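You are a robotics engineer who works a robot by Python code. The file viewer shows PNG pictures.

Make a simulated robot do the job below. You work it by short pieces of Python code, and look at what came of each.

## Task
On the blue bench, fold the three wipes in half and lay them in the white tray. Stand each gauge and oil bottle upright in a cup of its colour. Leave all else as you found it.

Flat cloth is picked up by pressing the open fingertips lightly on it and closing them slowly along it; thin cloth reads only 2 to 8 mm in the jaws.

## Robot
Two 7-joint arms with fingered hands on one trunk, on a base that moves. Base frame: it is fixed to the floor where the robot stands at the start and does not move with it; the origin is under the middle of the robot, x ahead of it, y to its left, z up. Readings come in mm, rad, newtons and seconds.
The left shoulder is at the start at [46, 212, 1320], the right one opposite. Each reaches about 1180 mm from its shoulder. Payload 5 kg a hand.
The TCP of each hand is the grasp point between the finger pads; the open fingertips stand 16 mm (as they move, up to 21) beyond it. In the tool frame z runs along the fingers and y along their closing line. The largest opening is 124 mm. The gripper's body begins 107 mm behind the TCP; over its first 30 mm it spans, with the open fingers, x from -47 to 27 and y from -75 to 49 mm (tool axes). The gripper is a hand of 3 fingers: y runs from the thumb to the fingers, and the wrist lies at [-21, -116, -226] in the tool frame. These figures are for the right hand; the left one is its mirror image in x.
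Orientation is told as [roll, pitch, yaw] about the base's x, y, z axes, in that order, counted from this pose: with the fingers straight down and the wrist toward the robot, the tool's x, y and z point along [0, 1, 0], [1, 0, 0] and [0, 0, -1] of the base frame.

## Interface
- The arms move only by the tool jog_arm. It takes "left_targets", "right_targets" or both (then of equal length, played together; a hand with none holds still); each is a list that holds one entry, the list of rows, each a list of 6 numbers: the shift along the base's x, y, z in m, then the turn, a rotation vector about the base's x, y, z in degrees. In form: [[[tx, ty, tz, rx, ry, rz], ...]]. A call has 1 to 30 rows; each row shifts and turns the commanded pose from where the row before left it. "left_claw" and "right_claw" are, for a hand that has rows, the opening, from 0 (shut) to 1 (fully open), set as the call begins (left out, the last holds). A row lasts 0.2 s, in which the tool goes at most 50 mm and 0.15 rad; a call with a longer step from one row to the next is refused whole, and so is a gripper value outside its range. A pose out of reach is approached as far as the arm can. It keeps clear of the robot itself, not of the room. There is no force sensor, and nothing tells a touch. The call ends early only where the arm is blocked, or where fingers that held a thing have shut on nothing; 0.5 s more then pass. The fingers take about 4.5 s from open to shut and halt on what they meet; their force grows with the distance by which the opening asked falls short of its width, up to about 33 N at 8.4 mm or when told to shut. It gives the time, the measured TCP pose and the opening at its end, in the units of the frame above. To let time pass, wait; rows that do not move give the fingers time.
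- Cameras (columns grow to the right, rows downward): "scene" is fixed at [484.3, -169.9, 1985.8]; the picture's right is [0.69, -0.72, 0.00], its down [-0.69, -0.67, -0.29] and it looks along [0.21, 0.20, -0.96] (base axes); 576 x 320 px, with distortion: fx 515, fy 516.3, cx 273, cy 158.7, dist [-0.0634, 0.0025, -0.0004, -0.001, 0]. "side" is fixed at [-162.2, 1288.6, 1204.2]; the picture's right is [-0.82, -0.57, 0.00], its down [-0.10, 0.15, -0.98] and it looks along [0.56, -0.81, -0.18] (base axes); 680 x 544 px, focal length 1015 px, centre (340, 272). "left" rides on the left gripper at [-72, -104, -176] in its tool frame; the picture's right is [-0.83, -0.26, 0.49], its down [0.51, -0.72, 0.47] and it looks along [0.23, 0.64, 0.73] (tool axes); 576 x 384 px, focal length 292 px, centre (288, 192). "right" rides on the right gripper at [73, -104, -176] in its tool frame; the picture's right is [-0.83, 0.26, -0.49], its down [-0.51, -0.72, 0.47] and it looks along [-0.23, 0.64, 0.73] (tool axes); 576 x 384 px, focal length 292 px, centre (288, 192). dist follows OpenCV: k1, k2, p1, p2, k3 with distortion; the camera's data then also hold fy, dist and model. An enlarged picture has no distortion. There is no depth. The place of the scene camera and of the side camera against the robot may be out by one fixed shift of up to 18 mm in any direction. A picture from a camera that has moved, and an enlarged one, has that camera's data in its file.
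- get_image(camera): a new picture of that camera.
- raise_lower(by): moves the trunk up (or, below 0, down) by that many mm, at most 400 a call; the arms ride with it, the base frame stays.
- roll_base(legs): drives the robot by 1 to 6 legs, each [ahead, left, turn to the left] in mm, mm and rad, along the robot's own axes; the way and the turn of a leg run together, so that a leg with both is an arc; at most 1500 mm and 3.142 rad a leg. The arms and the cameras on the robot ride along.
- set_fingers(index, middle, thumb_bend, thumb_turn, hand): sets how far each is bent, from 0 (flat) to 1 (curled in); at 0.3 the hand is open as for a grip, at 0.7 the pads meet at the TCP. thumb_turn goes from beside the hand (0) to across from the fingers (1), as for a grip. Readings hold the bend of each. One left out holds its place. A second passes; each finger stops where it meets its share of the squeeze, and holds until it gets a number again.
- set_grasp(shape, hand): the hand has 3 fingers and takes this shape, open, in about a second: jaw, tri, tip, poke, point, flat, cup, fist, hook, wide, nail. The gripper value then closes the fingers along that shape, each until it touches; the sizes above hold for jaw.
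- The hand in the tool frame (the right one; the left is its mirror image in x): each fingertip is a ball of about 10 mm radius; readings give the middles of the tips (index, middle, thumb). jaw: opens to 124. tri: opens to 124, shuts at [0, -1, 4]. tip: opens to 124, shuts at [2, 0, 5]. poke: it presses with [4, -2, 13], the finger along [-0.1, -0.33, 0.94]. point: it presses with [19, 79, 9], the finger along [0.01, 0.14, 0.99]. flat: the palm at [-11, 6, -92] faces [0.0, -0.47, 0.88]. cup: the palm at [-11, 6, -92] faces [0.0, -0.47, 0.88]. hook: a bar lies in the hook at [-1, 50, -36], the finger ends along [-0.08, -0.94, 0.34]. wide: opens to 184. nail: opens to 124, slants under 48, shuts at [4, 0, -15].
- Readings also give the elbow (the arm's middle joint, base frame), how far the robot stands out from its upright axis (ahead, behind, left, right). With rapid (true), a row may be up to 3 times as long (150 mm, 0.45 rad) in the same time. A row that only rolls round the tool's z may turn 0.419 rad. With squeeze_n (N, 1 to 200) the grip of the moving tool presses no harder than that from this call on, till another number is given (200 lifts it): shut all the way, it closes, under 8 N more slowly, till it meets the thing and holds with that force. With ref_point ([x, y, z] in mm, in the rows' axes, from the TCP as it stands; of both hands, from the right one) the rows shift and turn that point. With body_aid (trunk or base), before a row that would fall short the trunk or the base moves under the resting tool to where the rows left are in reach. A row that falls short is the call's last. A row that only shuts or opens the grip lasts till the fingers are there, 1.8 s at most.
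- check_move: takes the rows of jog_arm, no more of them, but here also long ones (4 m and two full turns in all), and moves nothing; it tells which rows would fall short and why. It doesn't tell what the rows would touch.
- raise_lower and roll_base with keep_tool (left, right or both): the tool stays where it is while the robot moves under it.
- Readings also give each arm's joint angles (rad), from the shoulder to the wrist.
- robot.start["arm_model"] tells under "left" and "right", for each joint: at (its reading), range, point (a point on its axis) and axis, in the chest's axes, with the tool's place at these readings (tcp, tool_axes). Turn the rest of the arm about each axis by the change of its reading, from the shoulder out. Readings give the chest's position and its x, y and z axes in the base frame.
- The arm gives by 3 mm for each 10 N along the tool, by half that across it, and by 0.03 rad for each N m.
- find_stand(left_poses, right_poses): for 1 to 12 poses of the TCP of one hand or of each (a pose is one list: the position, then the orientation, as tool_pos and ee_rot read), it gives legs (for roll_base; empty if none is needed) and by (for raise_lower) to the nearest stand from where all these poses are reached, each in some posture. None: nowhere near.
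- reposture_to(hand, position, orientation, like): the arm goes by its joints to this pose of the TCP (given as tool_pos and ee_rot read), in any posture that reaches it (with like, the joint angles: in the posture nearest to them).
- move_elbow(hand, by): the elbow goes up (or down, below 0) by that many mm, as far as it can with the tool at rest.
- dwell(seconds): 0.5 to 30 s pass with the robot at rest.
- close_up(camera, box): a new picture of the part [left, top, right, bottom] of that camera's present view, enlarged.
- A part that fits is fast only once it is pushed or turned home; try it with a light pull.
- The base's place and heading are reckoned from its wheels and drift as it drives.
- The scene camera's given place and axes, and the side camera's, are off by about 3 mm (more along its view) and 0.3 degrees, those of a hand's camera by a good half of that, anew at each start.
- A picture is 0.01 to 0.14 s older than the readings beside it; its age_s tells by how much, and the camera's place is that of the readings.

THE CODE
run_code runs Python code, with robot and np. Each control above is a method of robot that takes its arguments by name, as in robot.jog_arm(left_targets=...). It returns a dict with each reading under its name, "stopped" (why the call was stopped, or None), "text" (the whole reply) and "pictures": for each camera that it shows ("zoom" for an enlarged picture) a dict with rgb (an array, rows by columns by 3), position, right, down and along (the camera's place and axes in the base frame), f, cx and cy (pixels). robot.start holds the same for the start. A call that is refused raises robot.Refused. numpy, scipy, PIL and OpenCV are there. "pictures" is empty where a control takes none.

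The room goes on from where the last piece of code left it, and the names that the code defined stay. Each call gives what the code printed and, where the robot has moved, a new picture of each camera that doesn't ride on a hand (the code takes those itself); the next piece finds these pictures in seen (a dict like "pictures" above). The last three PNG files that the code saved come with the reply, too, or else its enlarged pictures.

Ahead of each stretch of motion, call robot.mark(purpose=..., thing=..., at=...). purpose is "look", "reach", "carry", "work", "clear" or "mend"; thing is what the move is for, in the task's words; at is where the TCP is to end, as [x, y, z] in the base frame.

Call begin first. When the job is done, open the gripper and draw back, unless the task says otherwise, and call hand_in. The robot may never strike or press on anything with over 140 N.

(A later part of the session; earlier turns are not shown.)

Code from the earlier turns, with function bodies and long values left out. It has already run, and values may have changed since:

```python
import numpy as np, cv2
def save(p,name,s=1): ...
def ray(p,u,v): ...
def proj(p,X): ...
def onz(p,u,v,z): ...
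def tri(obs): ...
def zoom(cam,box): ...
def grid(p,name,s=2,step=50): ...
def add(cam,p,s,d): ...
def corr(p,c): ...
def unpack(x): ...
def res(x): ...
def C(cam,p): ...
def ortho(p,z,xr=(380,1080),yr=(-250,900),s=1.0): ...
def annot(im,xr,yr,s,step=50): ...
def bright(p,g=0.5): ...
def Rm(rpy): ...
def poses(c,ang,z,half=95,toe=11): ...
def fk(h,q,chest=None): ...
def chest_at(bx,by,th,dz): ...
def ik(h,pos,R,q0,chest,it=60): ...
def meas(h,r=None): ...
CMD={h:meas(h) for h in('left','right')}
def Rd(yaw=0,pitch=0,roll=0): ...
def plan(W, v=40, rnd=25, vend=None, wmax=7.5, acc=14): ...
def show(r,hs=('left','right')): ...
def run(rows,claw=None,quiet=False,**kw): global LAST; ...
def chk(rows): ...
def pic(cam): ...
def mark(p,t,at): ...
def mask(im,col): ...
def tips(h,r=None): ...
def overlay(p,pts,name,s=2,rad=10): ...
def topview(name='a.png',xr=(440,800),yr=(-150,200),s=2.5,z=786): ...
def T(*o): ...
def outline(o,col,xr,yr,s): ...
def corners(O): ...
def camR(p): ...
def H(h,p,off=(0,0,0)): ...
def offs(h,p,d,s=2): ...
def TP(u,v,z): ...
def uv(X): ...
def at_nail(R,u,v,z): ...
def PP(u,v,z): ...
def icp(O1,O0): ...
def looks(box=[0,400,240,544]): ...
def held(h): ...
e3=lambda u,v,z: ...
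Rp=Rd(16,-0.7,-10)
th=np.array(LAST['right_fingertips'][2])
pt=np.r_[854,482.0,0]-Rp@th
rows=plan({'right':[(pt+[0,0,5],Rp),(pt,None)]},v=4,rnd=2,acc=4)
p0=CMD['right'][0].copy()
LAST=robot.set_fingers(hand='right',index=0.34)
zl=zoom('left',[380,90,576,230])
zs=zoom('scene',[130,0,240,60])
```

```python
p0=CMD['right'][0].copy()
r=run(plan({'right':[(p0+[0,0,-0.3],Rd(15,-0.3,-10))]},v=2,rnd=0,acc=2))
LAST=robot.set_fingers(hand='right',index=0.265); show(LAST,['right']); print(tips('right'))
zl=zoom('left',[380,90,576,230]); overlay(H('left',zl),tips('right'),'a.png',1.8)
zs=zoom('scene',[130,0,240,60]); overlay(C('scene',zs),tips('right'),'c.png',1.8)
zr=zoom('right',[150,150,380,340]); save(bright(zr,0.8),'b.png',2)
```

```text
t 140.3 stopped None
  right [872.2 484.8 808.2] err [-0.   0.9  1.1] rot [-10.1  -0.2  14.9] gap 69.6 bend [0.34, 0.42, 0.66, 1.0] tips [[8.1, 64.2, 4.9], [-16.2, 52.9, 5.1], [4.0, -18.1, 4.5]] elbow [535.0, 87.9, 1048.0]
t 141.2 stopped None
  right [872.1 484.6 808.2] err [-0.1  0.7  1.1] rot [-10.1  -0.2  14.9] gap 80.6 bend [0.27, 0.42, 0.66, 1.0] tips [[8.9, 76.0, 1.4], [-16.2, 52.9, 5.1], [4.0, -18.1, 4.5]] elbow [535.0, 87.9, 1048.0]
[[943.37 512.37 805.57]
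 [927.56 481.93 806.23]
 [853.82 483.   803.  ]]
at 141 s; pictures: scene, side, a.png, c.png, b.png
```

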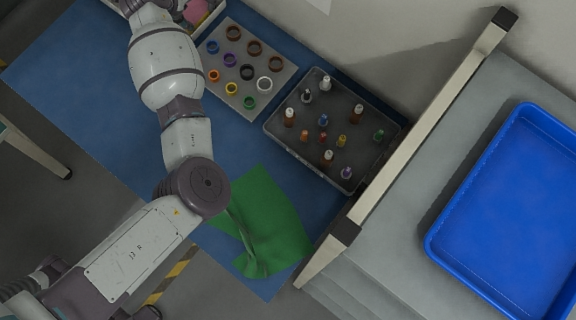

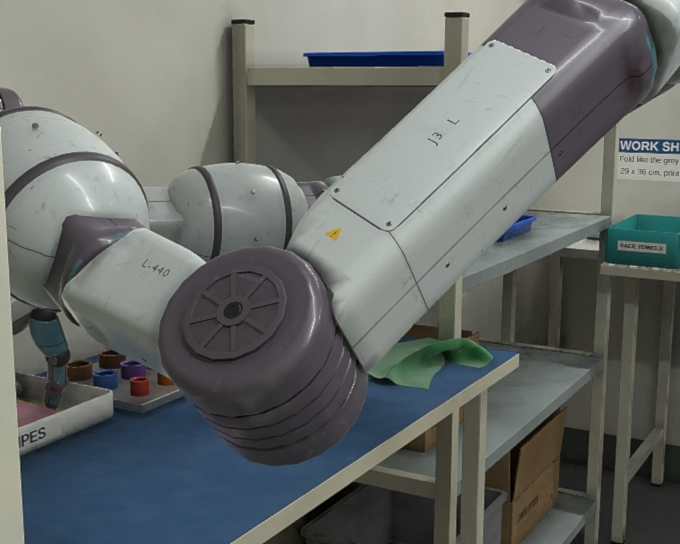

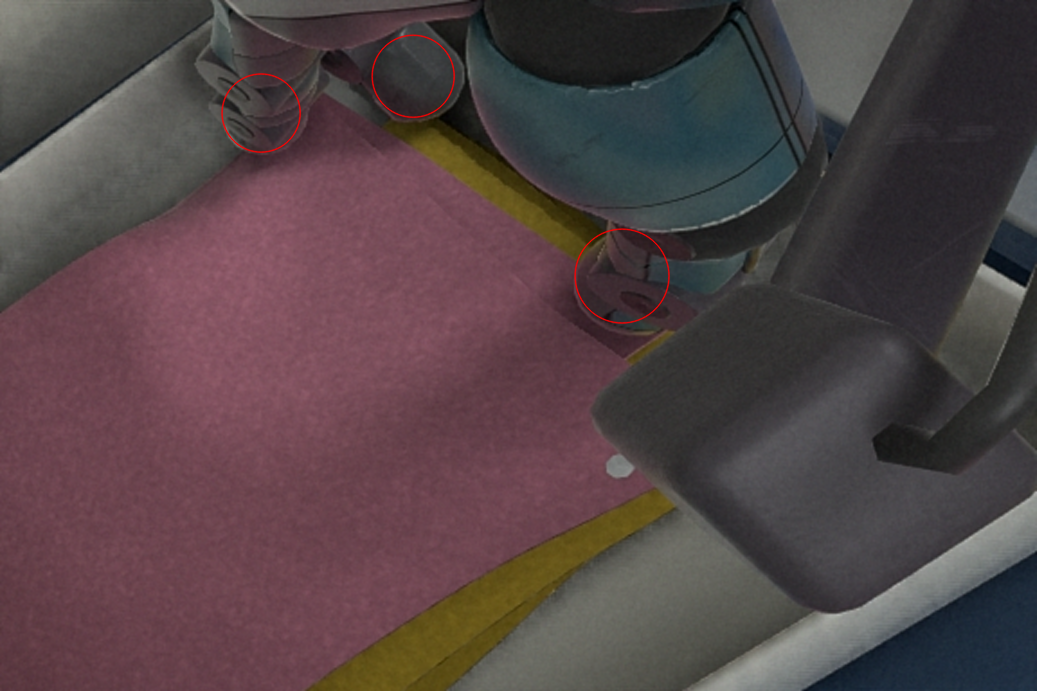

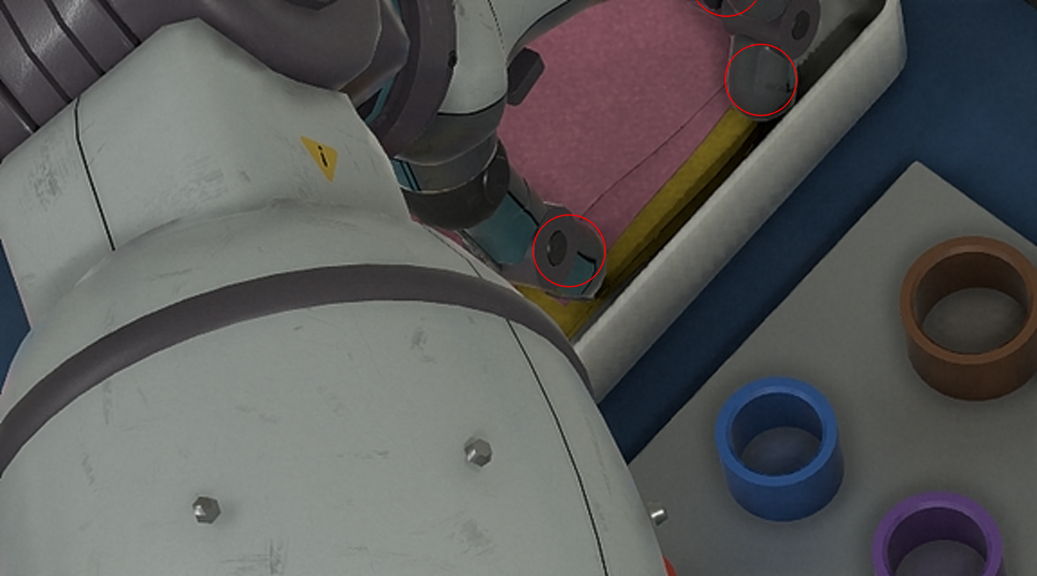

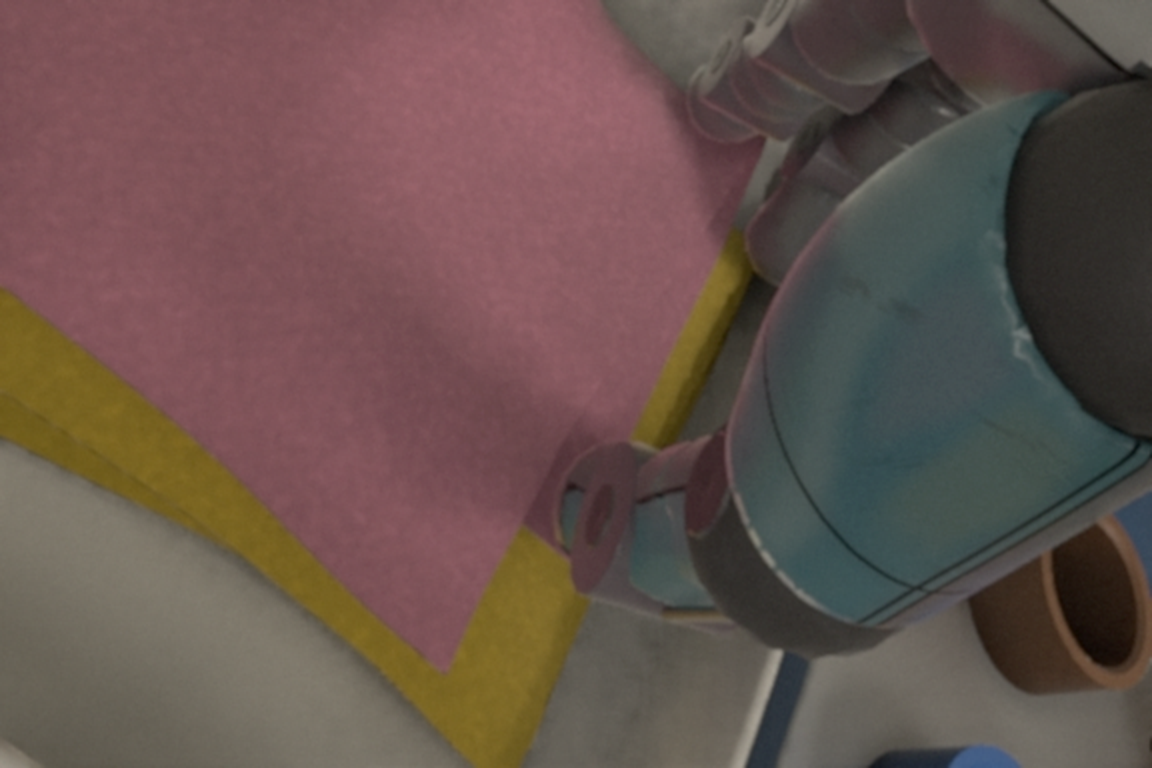

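```python
p0,R0_=CMD['right']; th=np.array([4,-20,16.]); piv=p0+R0_@th
Ra=Rd(15,-3.8,-10)
r=run(plan({'right':[(piv-Ra@th,Ra)]},v=4,rnd=0,acc=4,wmax=2),quiet=True)
LAST=robot.set_fingers(hand='right',index=0.465)
Rb=Rd(15,0.0,-10)
r=run(plan({'right':[(piv-Rb@th+[0,0,-0.2],Rb)]},v=4,rnd=0,acc=4,wmax=2)); print(tips('right'))
LAST=robot.set_fingers(hand='right',index=0.36); show(LAST,['right']); print(tips('right'))
zl=zoom('left',[380,90,576,230]); overlay(H('left',zl),tips('right'),'a.png',1.8)
zs=zoom('scene',[130,0,240,60]); overlay(C('scene',zs),tips('right'),'c.png',1.8)
zr=zoom('right',[150,150,380,340]); save(bright(zr,0.8),'b.png',2)
```

```text
t 144.3 stopped None
  right [873.  485.2 808.5] err [0.7 1.2 1.7] rot [-9.8 -0.3 14.9] gap 53.0 bend [0.45, 0.42, 0.66, 1.0] tips [[9.0, 49.6, 5.3], [-16.2, 52.9, 5.1], [4.0, -18.1, 4.5]] elbow [536.9, 87.0, 1048.8]
[[918.92 505.66 801.99]
 [928.46 482.54 806.5 ]
 [854.72 483.62 803.29]]
t 145.2 stopped None
  right [872.5 484.9 808.3] err [0.2 0.9 1.5] rot [-9.8 -0.2 14.9] gap 65.4 bend [0.36, 0.42, 0.66, 1.0] tips [[8.6, 61.2, 6.1], [-16.2, 52.9, 5.1], [4.0, -18.1, 4.5]] elbow [537.0, 86.1, 1049.1]
[[929.75 507.83 801.01]
 [927.96 482.24 806.19]
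 [854.21 483.32 803.13]]
at 145 s; pictures: scene, side, a.png, c.png, b.png
```

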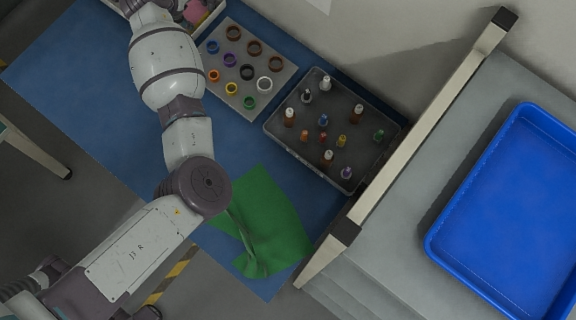

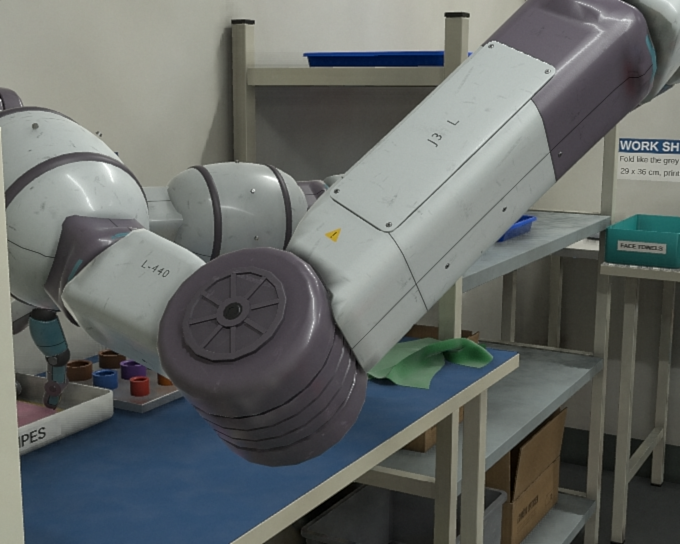

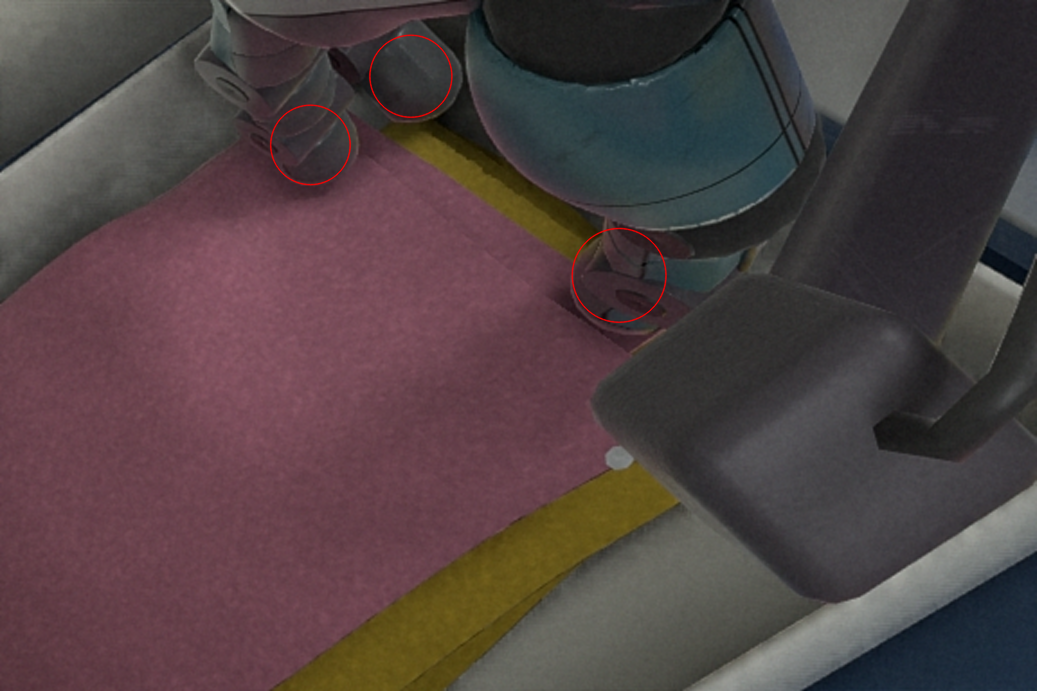

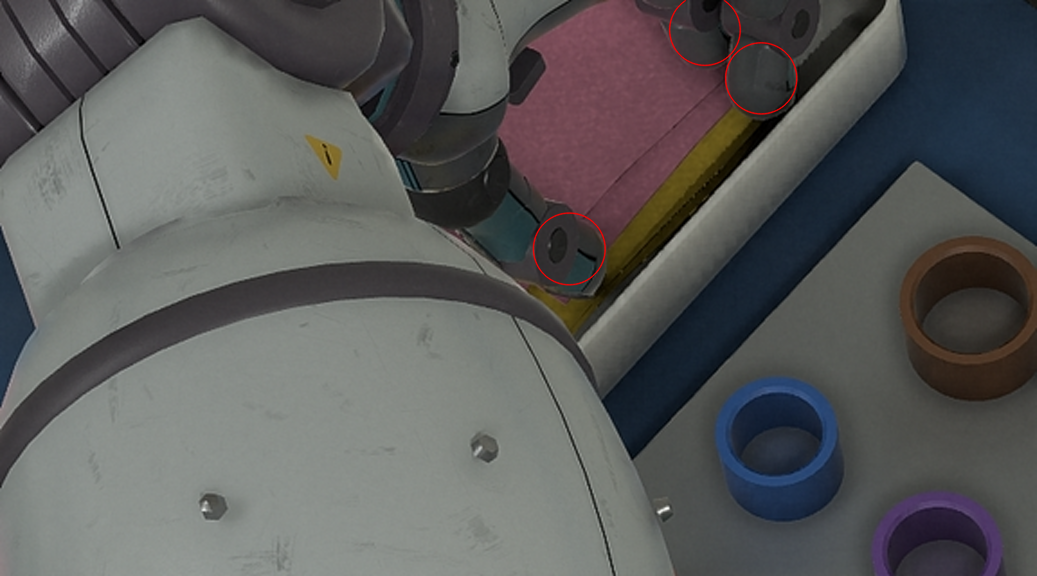

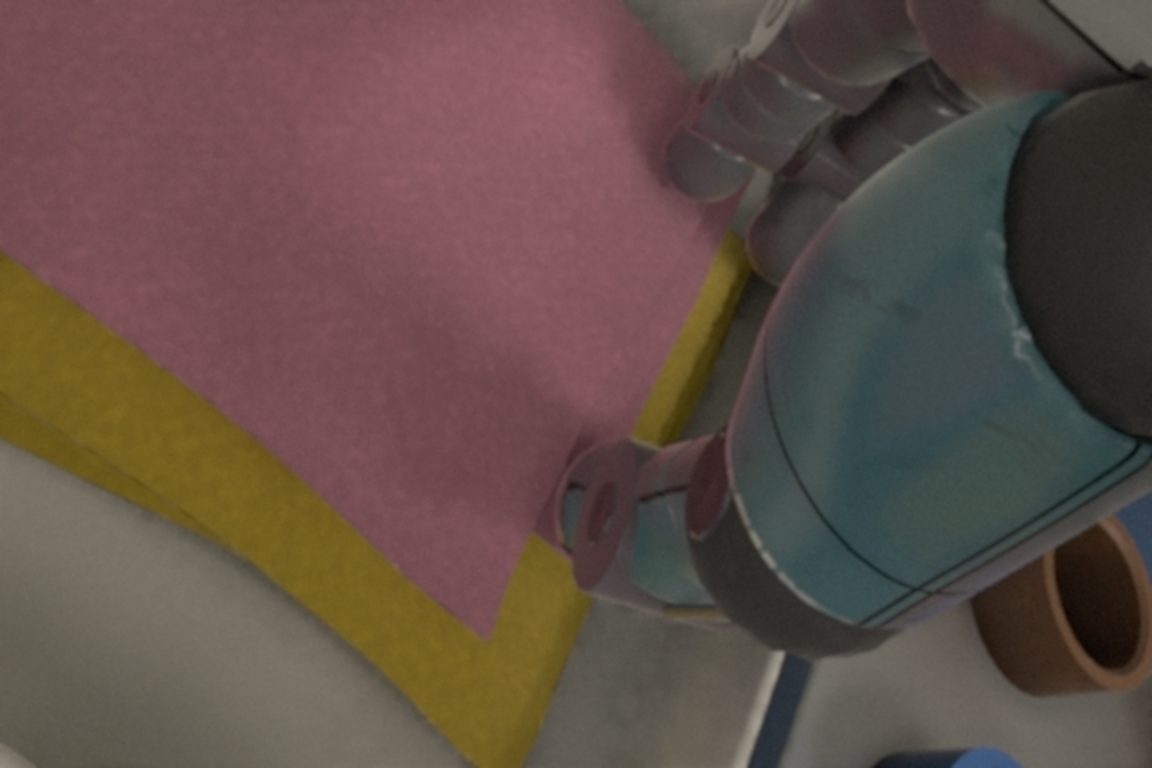

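```python
p0=CMD['right'][0].copy()
tg=np.array([775,480,930.])
mark('clear','pink wipe',tg)
rows=plan({'right':[(p0+[0,0,50],None),(tg,Rd(12))]},v=40,rnd=30,acc=10); chk(rows)
r=run(rows)
pl=pic('left'); o=ortho(H('left',pl),795,(720,980),(420,790),3)
save(annot(bright(o,0.8),(720,980),(420,790),3,25),'a.png')
pr=pic('right'); o=ortho(H('right',pr),795,(720,980),(420,790),3)
save(annot(bright(o,0.8),(720,980),(420,790),3,25),'b.png')
save(bright(zoom('side',[0,330,240,480]),0.8),'c.png',1.7)
```

```text
8 rows: every row is in reach
right fingertips at the last pose, as now bent (base frame): [[833.0, 502.0, 924.0], [830.0, 476.0, 925.0], [756.0, 480.0, 926.0]]
t 147.4 stopped None
  right [775.1 480.6 930.4] err [0.1 0.6 0.4] rot [ 0.  -0.2 12.2] gap 65.9 bend [0.36, 0.42, 0.66, 1.0] tips [[8.9, 61.5, 5.7], [-16.2, 52.9, 5.1], [4.0, -18.1, 4.5]] elbow [536.0, 26.9, 1041.0]
at 147 s; pictures: scene, side, a.png, b.png, c.png
```

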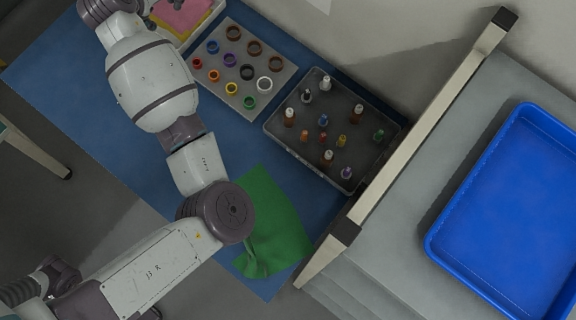

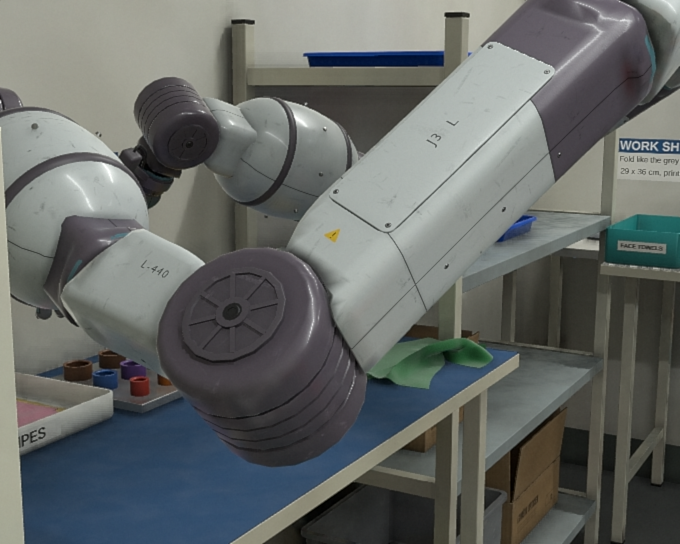

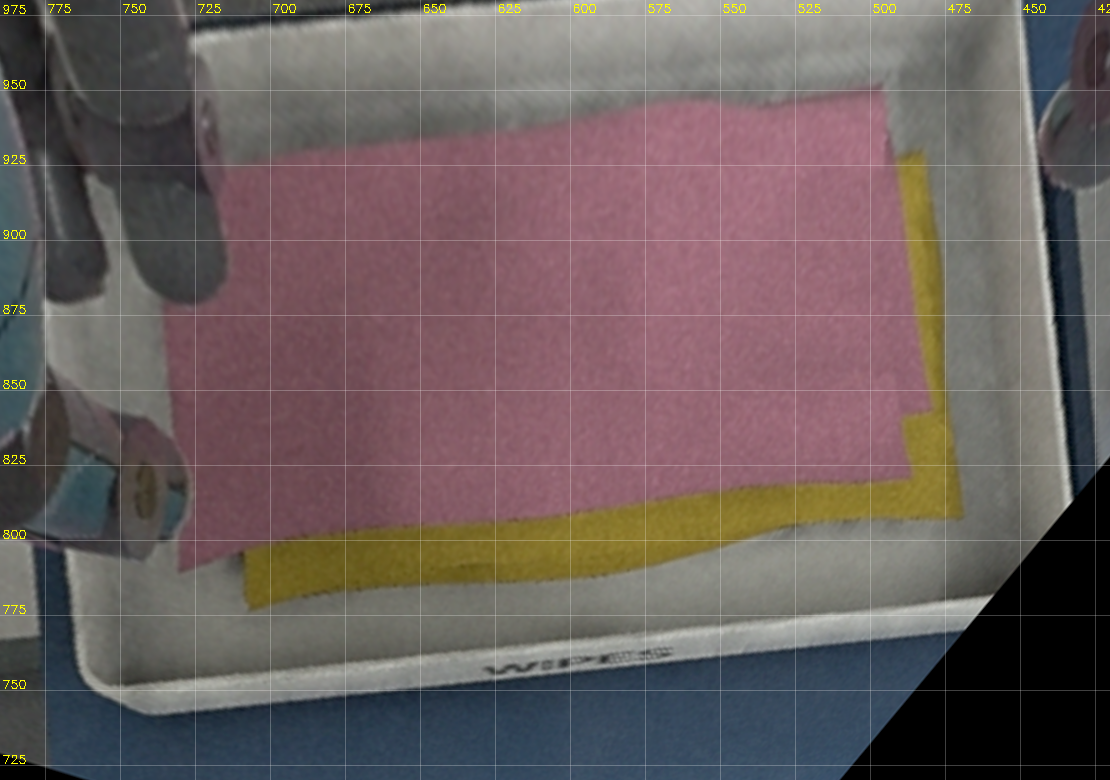

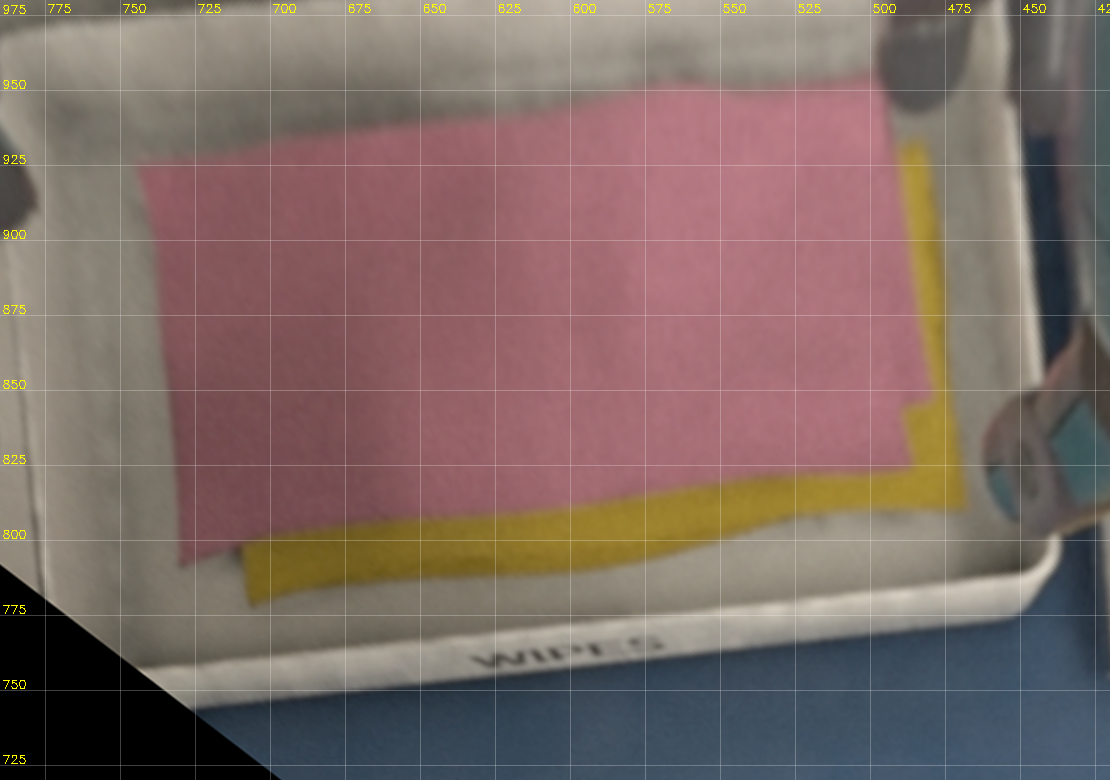

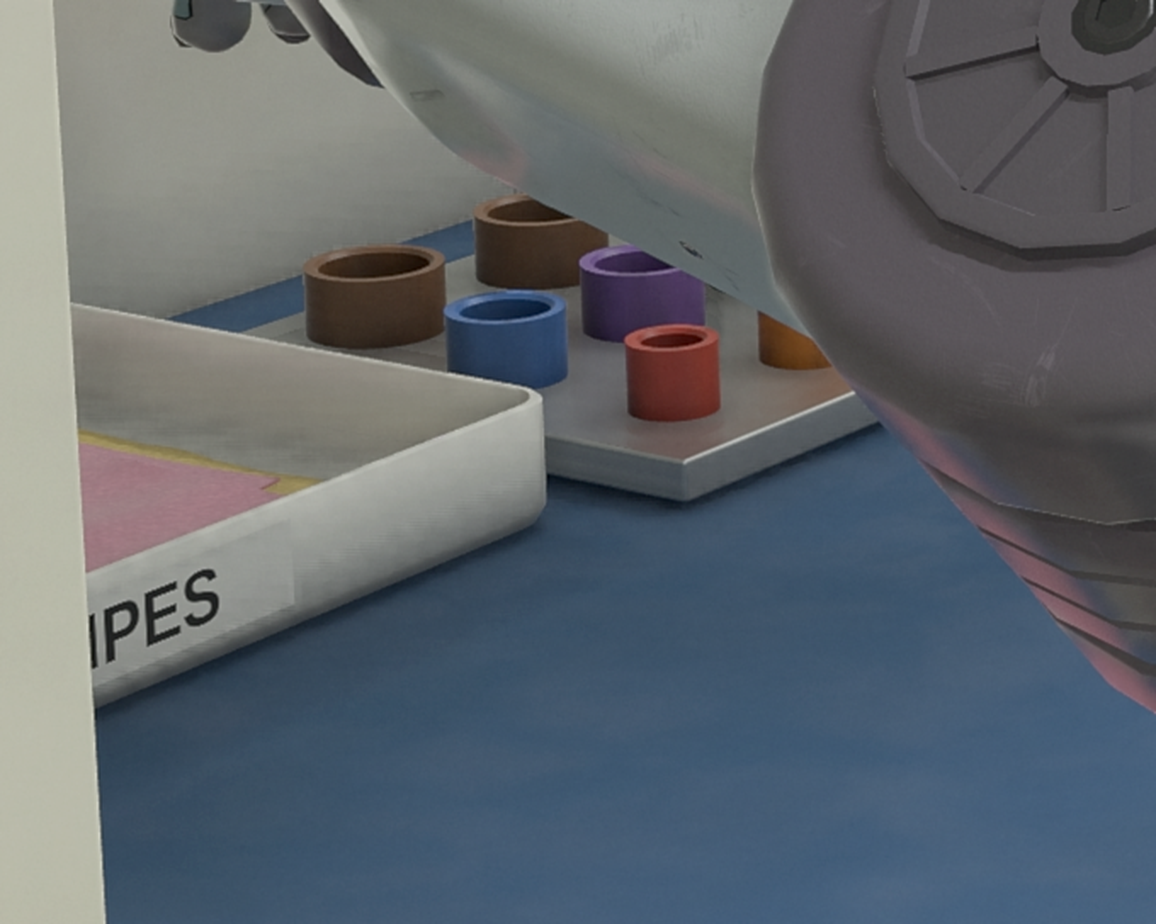

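```python
tl=np.array([560,150,890.]); tr=np.array([540,-35,890.])
mark('reach','green wipe',tl)
rows=plan({'left':[((680,560,935),None),((590,330,915),None),(tl,Rd(-10,0))],'right':[((670,340,930),None),((570,120,915),None),(tr,Rd(14,0))]},v=46,rnd=60); chk(rows)
```

```text
16 rows: every row is in reach
left fingertips at the last pose, as now bent (base frame): [[579.0, 137.0, 884.0], [584.0, 161.0, 884.0], [537.0, 154.0, 886.0]]
right fingertips at the last pose, as now bent (base frame): [[598.0, -11.0, 884.0], [596.0, -37.0, 885.0], [521.0, -35.0, 886.0]]
at 147 s; pictures: scene, side
```

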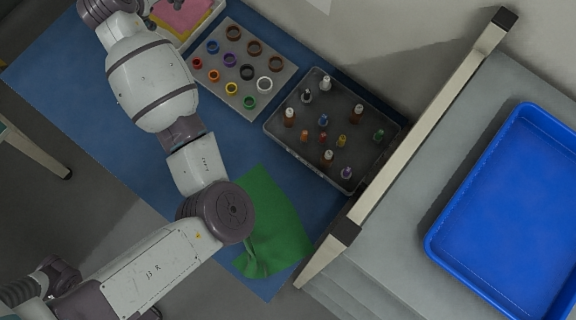

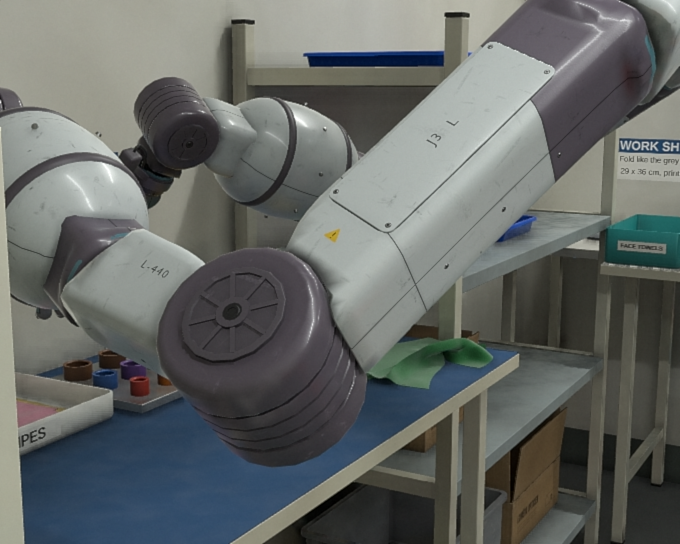

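```python
r=run(rows,claw=0.7)
pl=pic('left'); pr=pic('right')
save(bright(pl,0.8),'a.png',2); save(bright(pr,0.8),'b.png',2)
o=ortho(H('left',pl),787,(460,760),(-170,170),3.2)
save(annot(bright(o,0.8),(460,760),(-170,170),3.2,25),'c.png')
```

```text
t 151.2 stopped None
  left [559.  150.2 889.5] err [-1.   0.2 -0.5] rot [  0.2   0.2 -10.2] gap 87.4 bend [0.42, 0.42, 0.42, 0.99] tips [[-10.1, 53.3, 5.1], [16.6, 53.1, 5.6], [-0.1, -54.5, 4.5]] elbow [274.8, 526.0, 885.0]
  right [540.  -34.6 890.2] err [0.  0.4 0.2] rot [-0.1 -0.1 14.2] gap 86.6 bend [0.42, 0.42, 0.43, 0.99] tips [[8.5, 53.6, 5.0], [-16.2, 52.9, 5.1], [0.3, -55.1, 4.6]] elbow [239.0, -439.0, 1295.1]
at 151 s; pictures: scene, side, a.png, b.png, c.png
```

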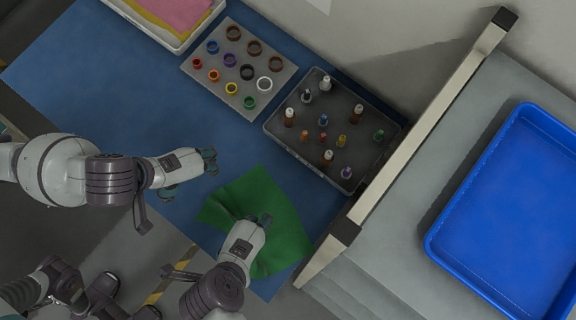

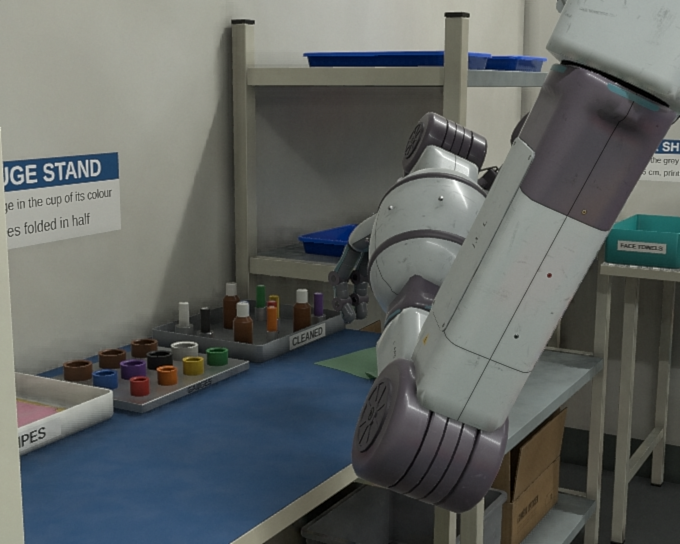

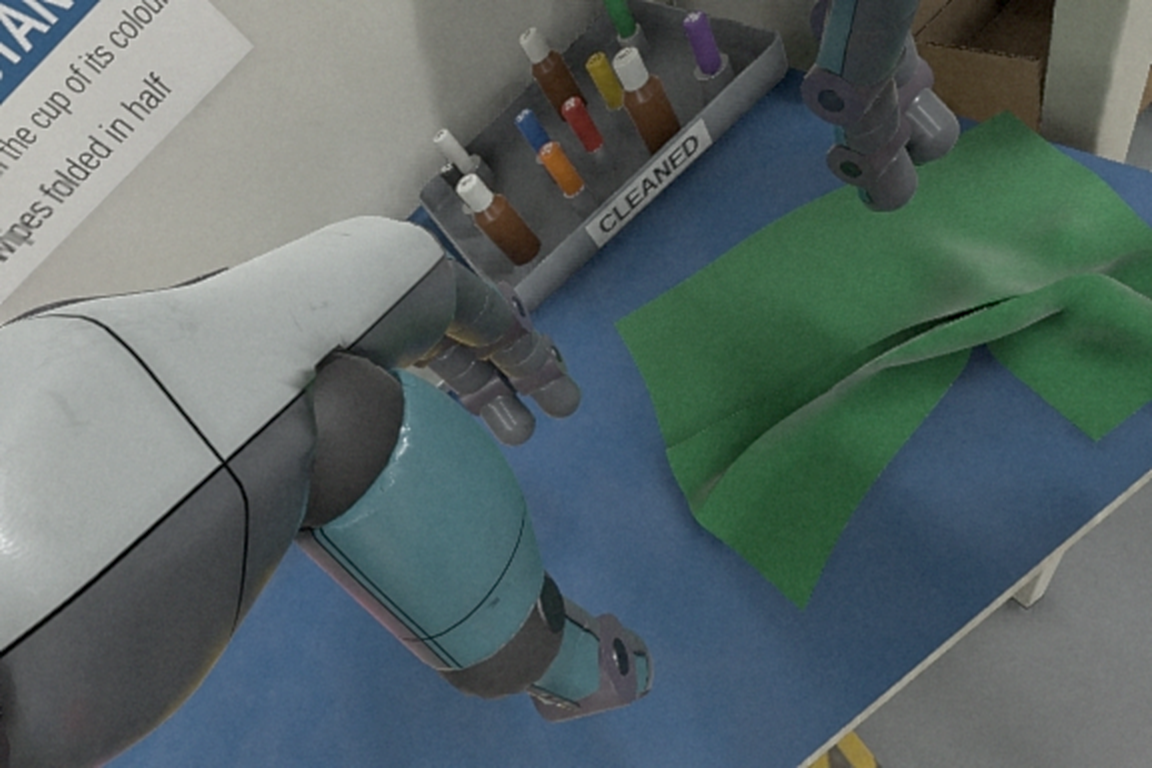

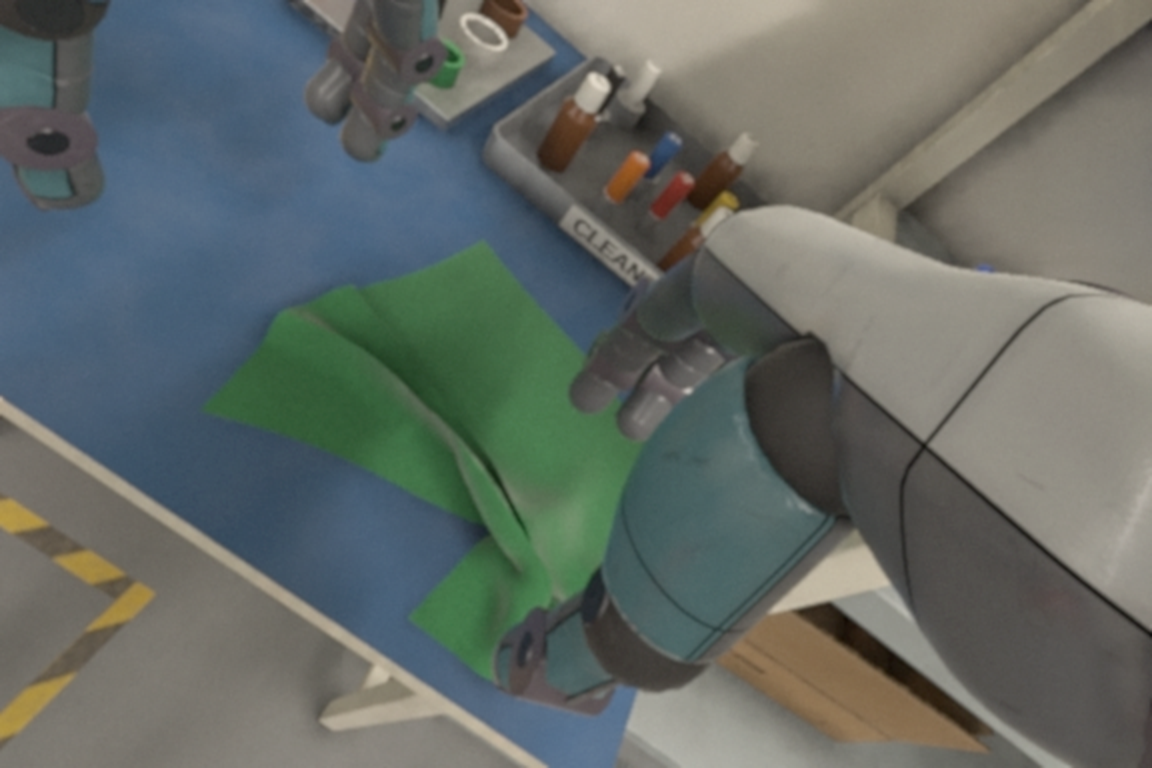

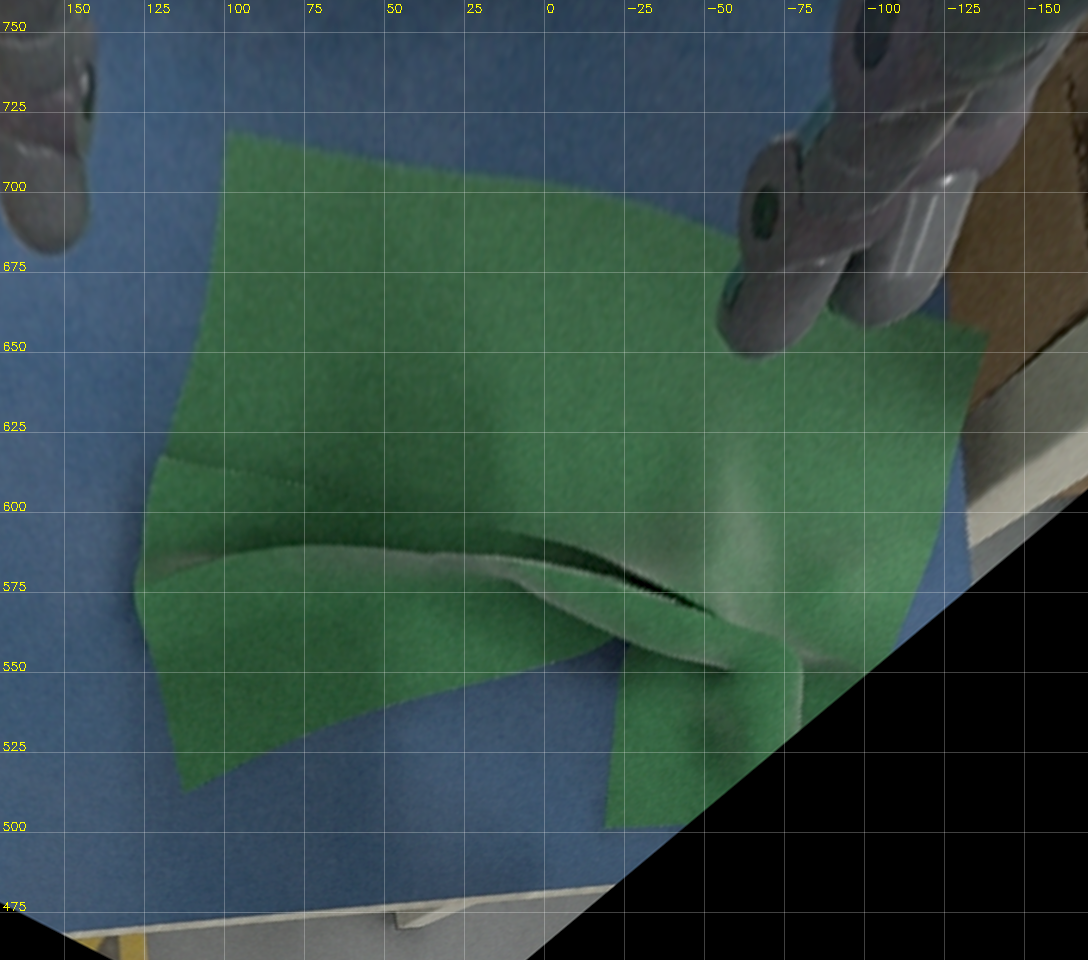

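```python
print(LAST['left_joint angles'],LAST['right_joint angles'])
am=robot.start['arm_model']
print([j['range'] for j in am['right']['joints']] if 'joints' in am['right'] else am['right'])
RL=Rd(-10,0,0); pL=np.r_[538,97,0]-RL@np.array([0,-54.5,4.5]); pL[2]=798.3
RR=Rd(8,5,10); pR=np.r_[518,-36,794.0]-RR@np.array([-16.2,52.9,5.1])
print(pL,pR)
rows=plan({'left':[(pL+[0,5,40],RL),(pL,None)],'right':[(pR+[0,0,40],RR),(pR,None)]},v=25,rnd=20,vend=4); chk(rows)
```

```text
[0.707, 0.168, -1.007, 2.182, -0.016, -1.759, 0.744] [0.599, 1.564, -0.922, 2.475, 0.367, -0.876, 1.253]
{'at': [0.38799, 0.21625, -0.27471, 2.49006, 0.01885, -1.87221, 0.35797], 'range': [[-1.15192, 2.96706], [-0.40143, 2.56563], [-2.56563, 2.56563], [0.03491, 2.51327], [-2.86234, 2.86234], [-2.00713, 2.00713], [-3.00197, 3.00197]], 'point': [[20.0, -128.0, 0.0], [20.0, -211.7, 0.0], [73.0, -242.5, -129.8], [229.6, -304.9, -421.4], [300.4, -255.1, -304.0], [378.4, -155.7, -31.6], [423.9, -155.9, -62.5]], 'axis': [[0.0, -1.0, 0.0], [-0.9256, 0.0, -0.3784], [0.3696, -0.2145, -0.9041], [0.1729, -0.9401, 0.2938], [0.2597, 0.3312, 0.9071], [0.1909, -0.9384, 0.288], [0.8269, -0.0044, -0.5623]], 'slides': [False, False, False, False, False, False, False], 'tcp': [560.7, -135.2, -207.8], 'tool_axes': [[0.0066, 1.0, 0.0018], [0.9467, -0.0068, 0.322], [0.322, -0.0004, -0.9468]]}
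[591.67  87.54 798.3 ] [464.39 -28.32 806.42]
9 rows: every row is in reach
left fingertips at the last pose, as now bent (base frame): [[641.0, 69.0, 793.0], [646.0, 94.0, 793.0], [538.0, 97.0, 794.0]]
right fingertips at the last pose, as now bent (base frame): [[515.0, -11.0, 798.0], [518.0, -36.0, 794.0], [411.0, -35.0, 807.0]]
at 151 s; pictures: scene, side
```

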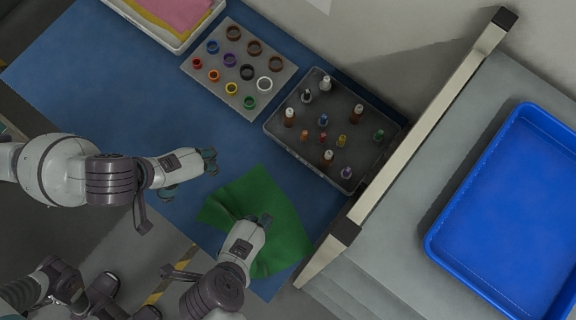

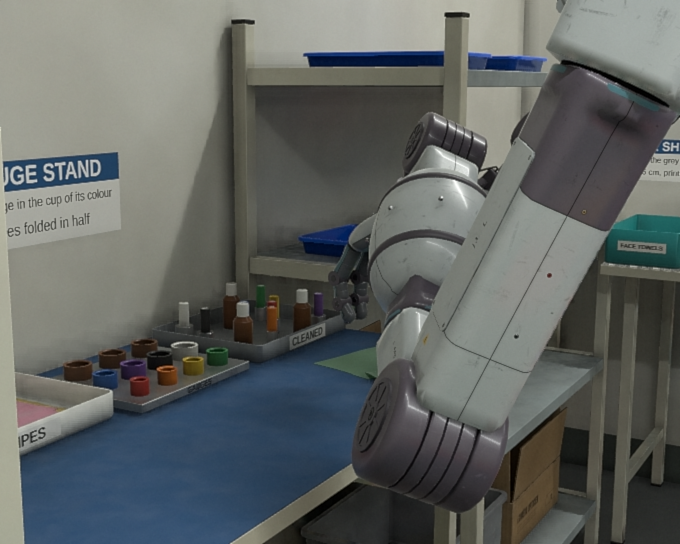

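```python
pR[2]+=0.8; pL[2]=798.8
mark('work','green wipe',pL)
rows=plan({'left':[(pL+[0,5,40],RL),(pL,None)],'right':[(pR+[0,0,40],RR),(pR,None)]},v=25,rnd=20,vend=3.5)
r=run(rows); print(tips('left'),tips('right'))
pl=pic('left'); pr=pic('right')
save(bright(pl,0.8),'a.png',2); save(bright(pr,0.8),'b.png',2)
o=topview('c.png',xr=(440,800),yr=(-200,300),s=2.2)
```

```text
t 153.3 stopped None
  left [591.6  87.8 800.8] err [-0.1  0.3  2. ] rot [  0.2  -0.1 -10.1] gap 87.2 bend [0.42, 0.42, 0.42, 0.99] tips [[-10.1, 53.3, 5.1], [16.6, 53.1, 5.6], [-0.1, -54.5, 4.5]] elbow [270.0, 487.9, 877.9]
  right [464.4 -28.2 807.5] err [0.  0.1 0.3] rot [9.8 4.9 8.1] gap 86.6 bend [0.42, 0.42, 0.43, 0.99] tips [[8.5, 53.6, 5.0], [-16.2, 52.9, 5.1], [0.3, -55.1, 4.6]] elbow [232.0, -440.0, 1280.9]
[[642.32  68.54 795.77]
 [646.8   94.87 795.37]
 [537.94  97.26 796.19]] [[515.68 -11.6  799.43]
 [518.04 -35.83 795.2 ]
 [409.52 -34.9  807.77]]
at 153 s; pictures: scene, side, a.png, b.png, c.png
```

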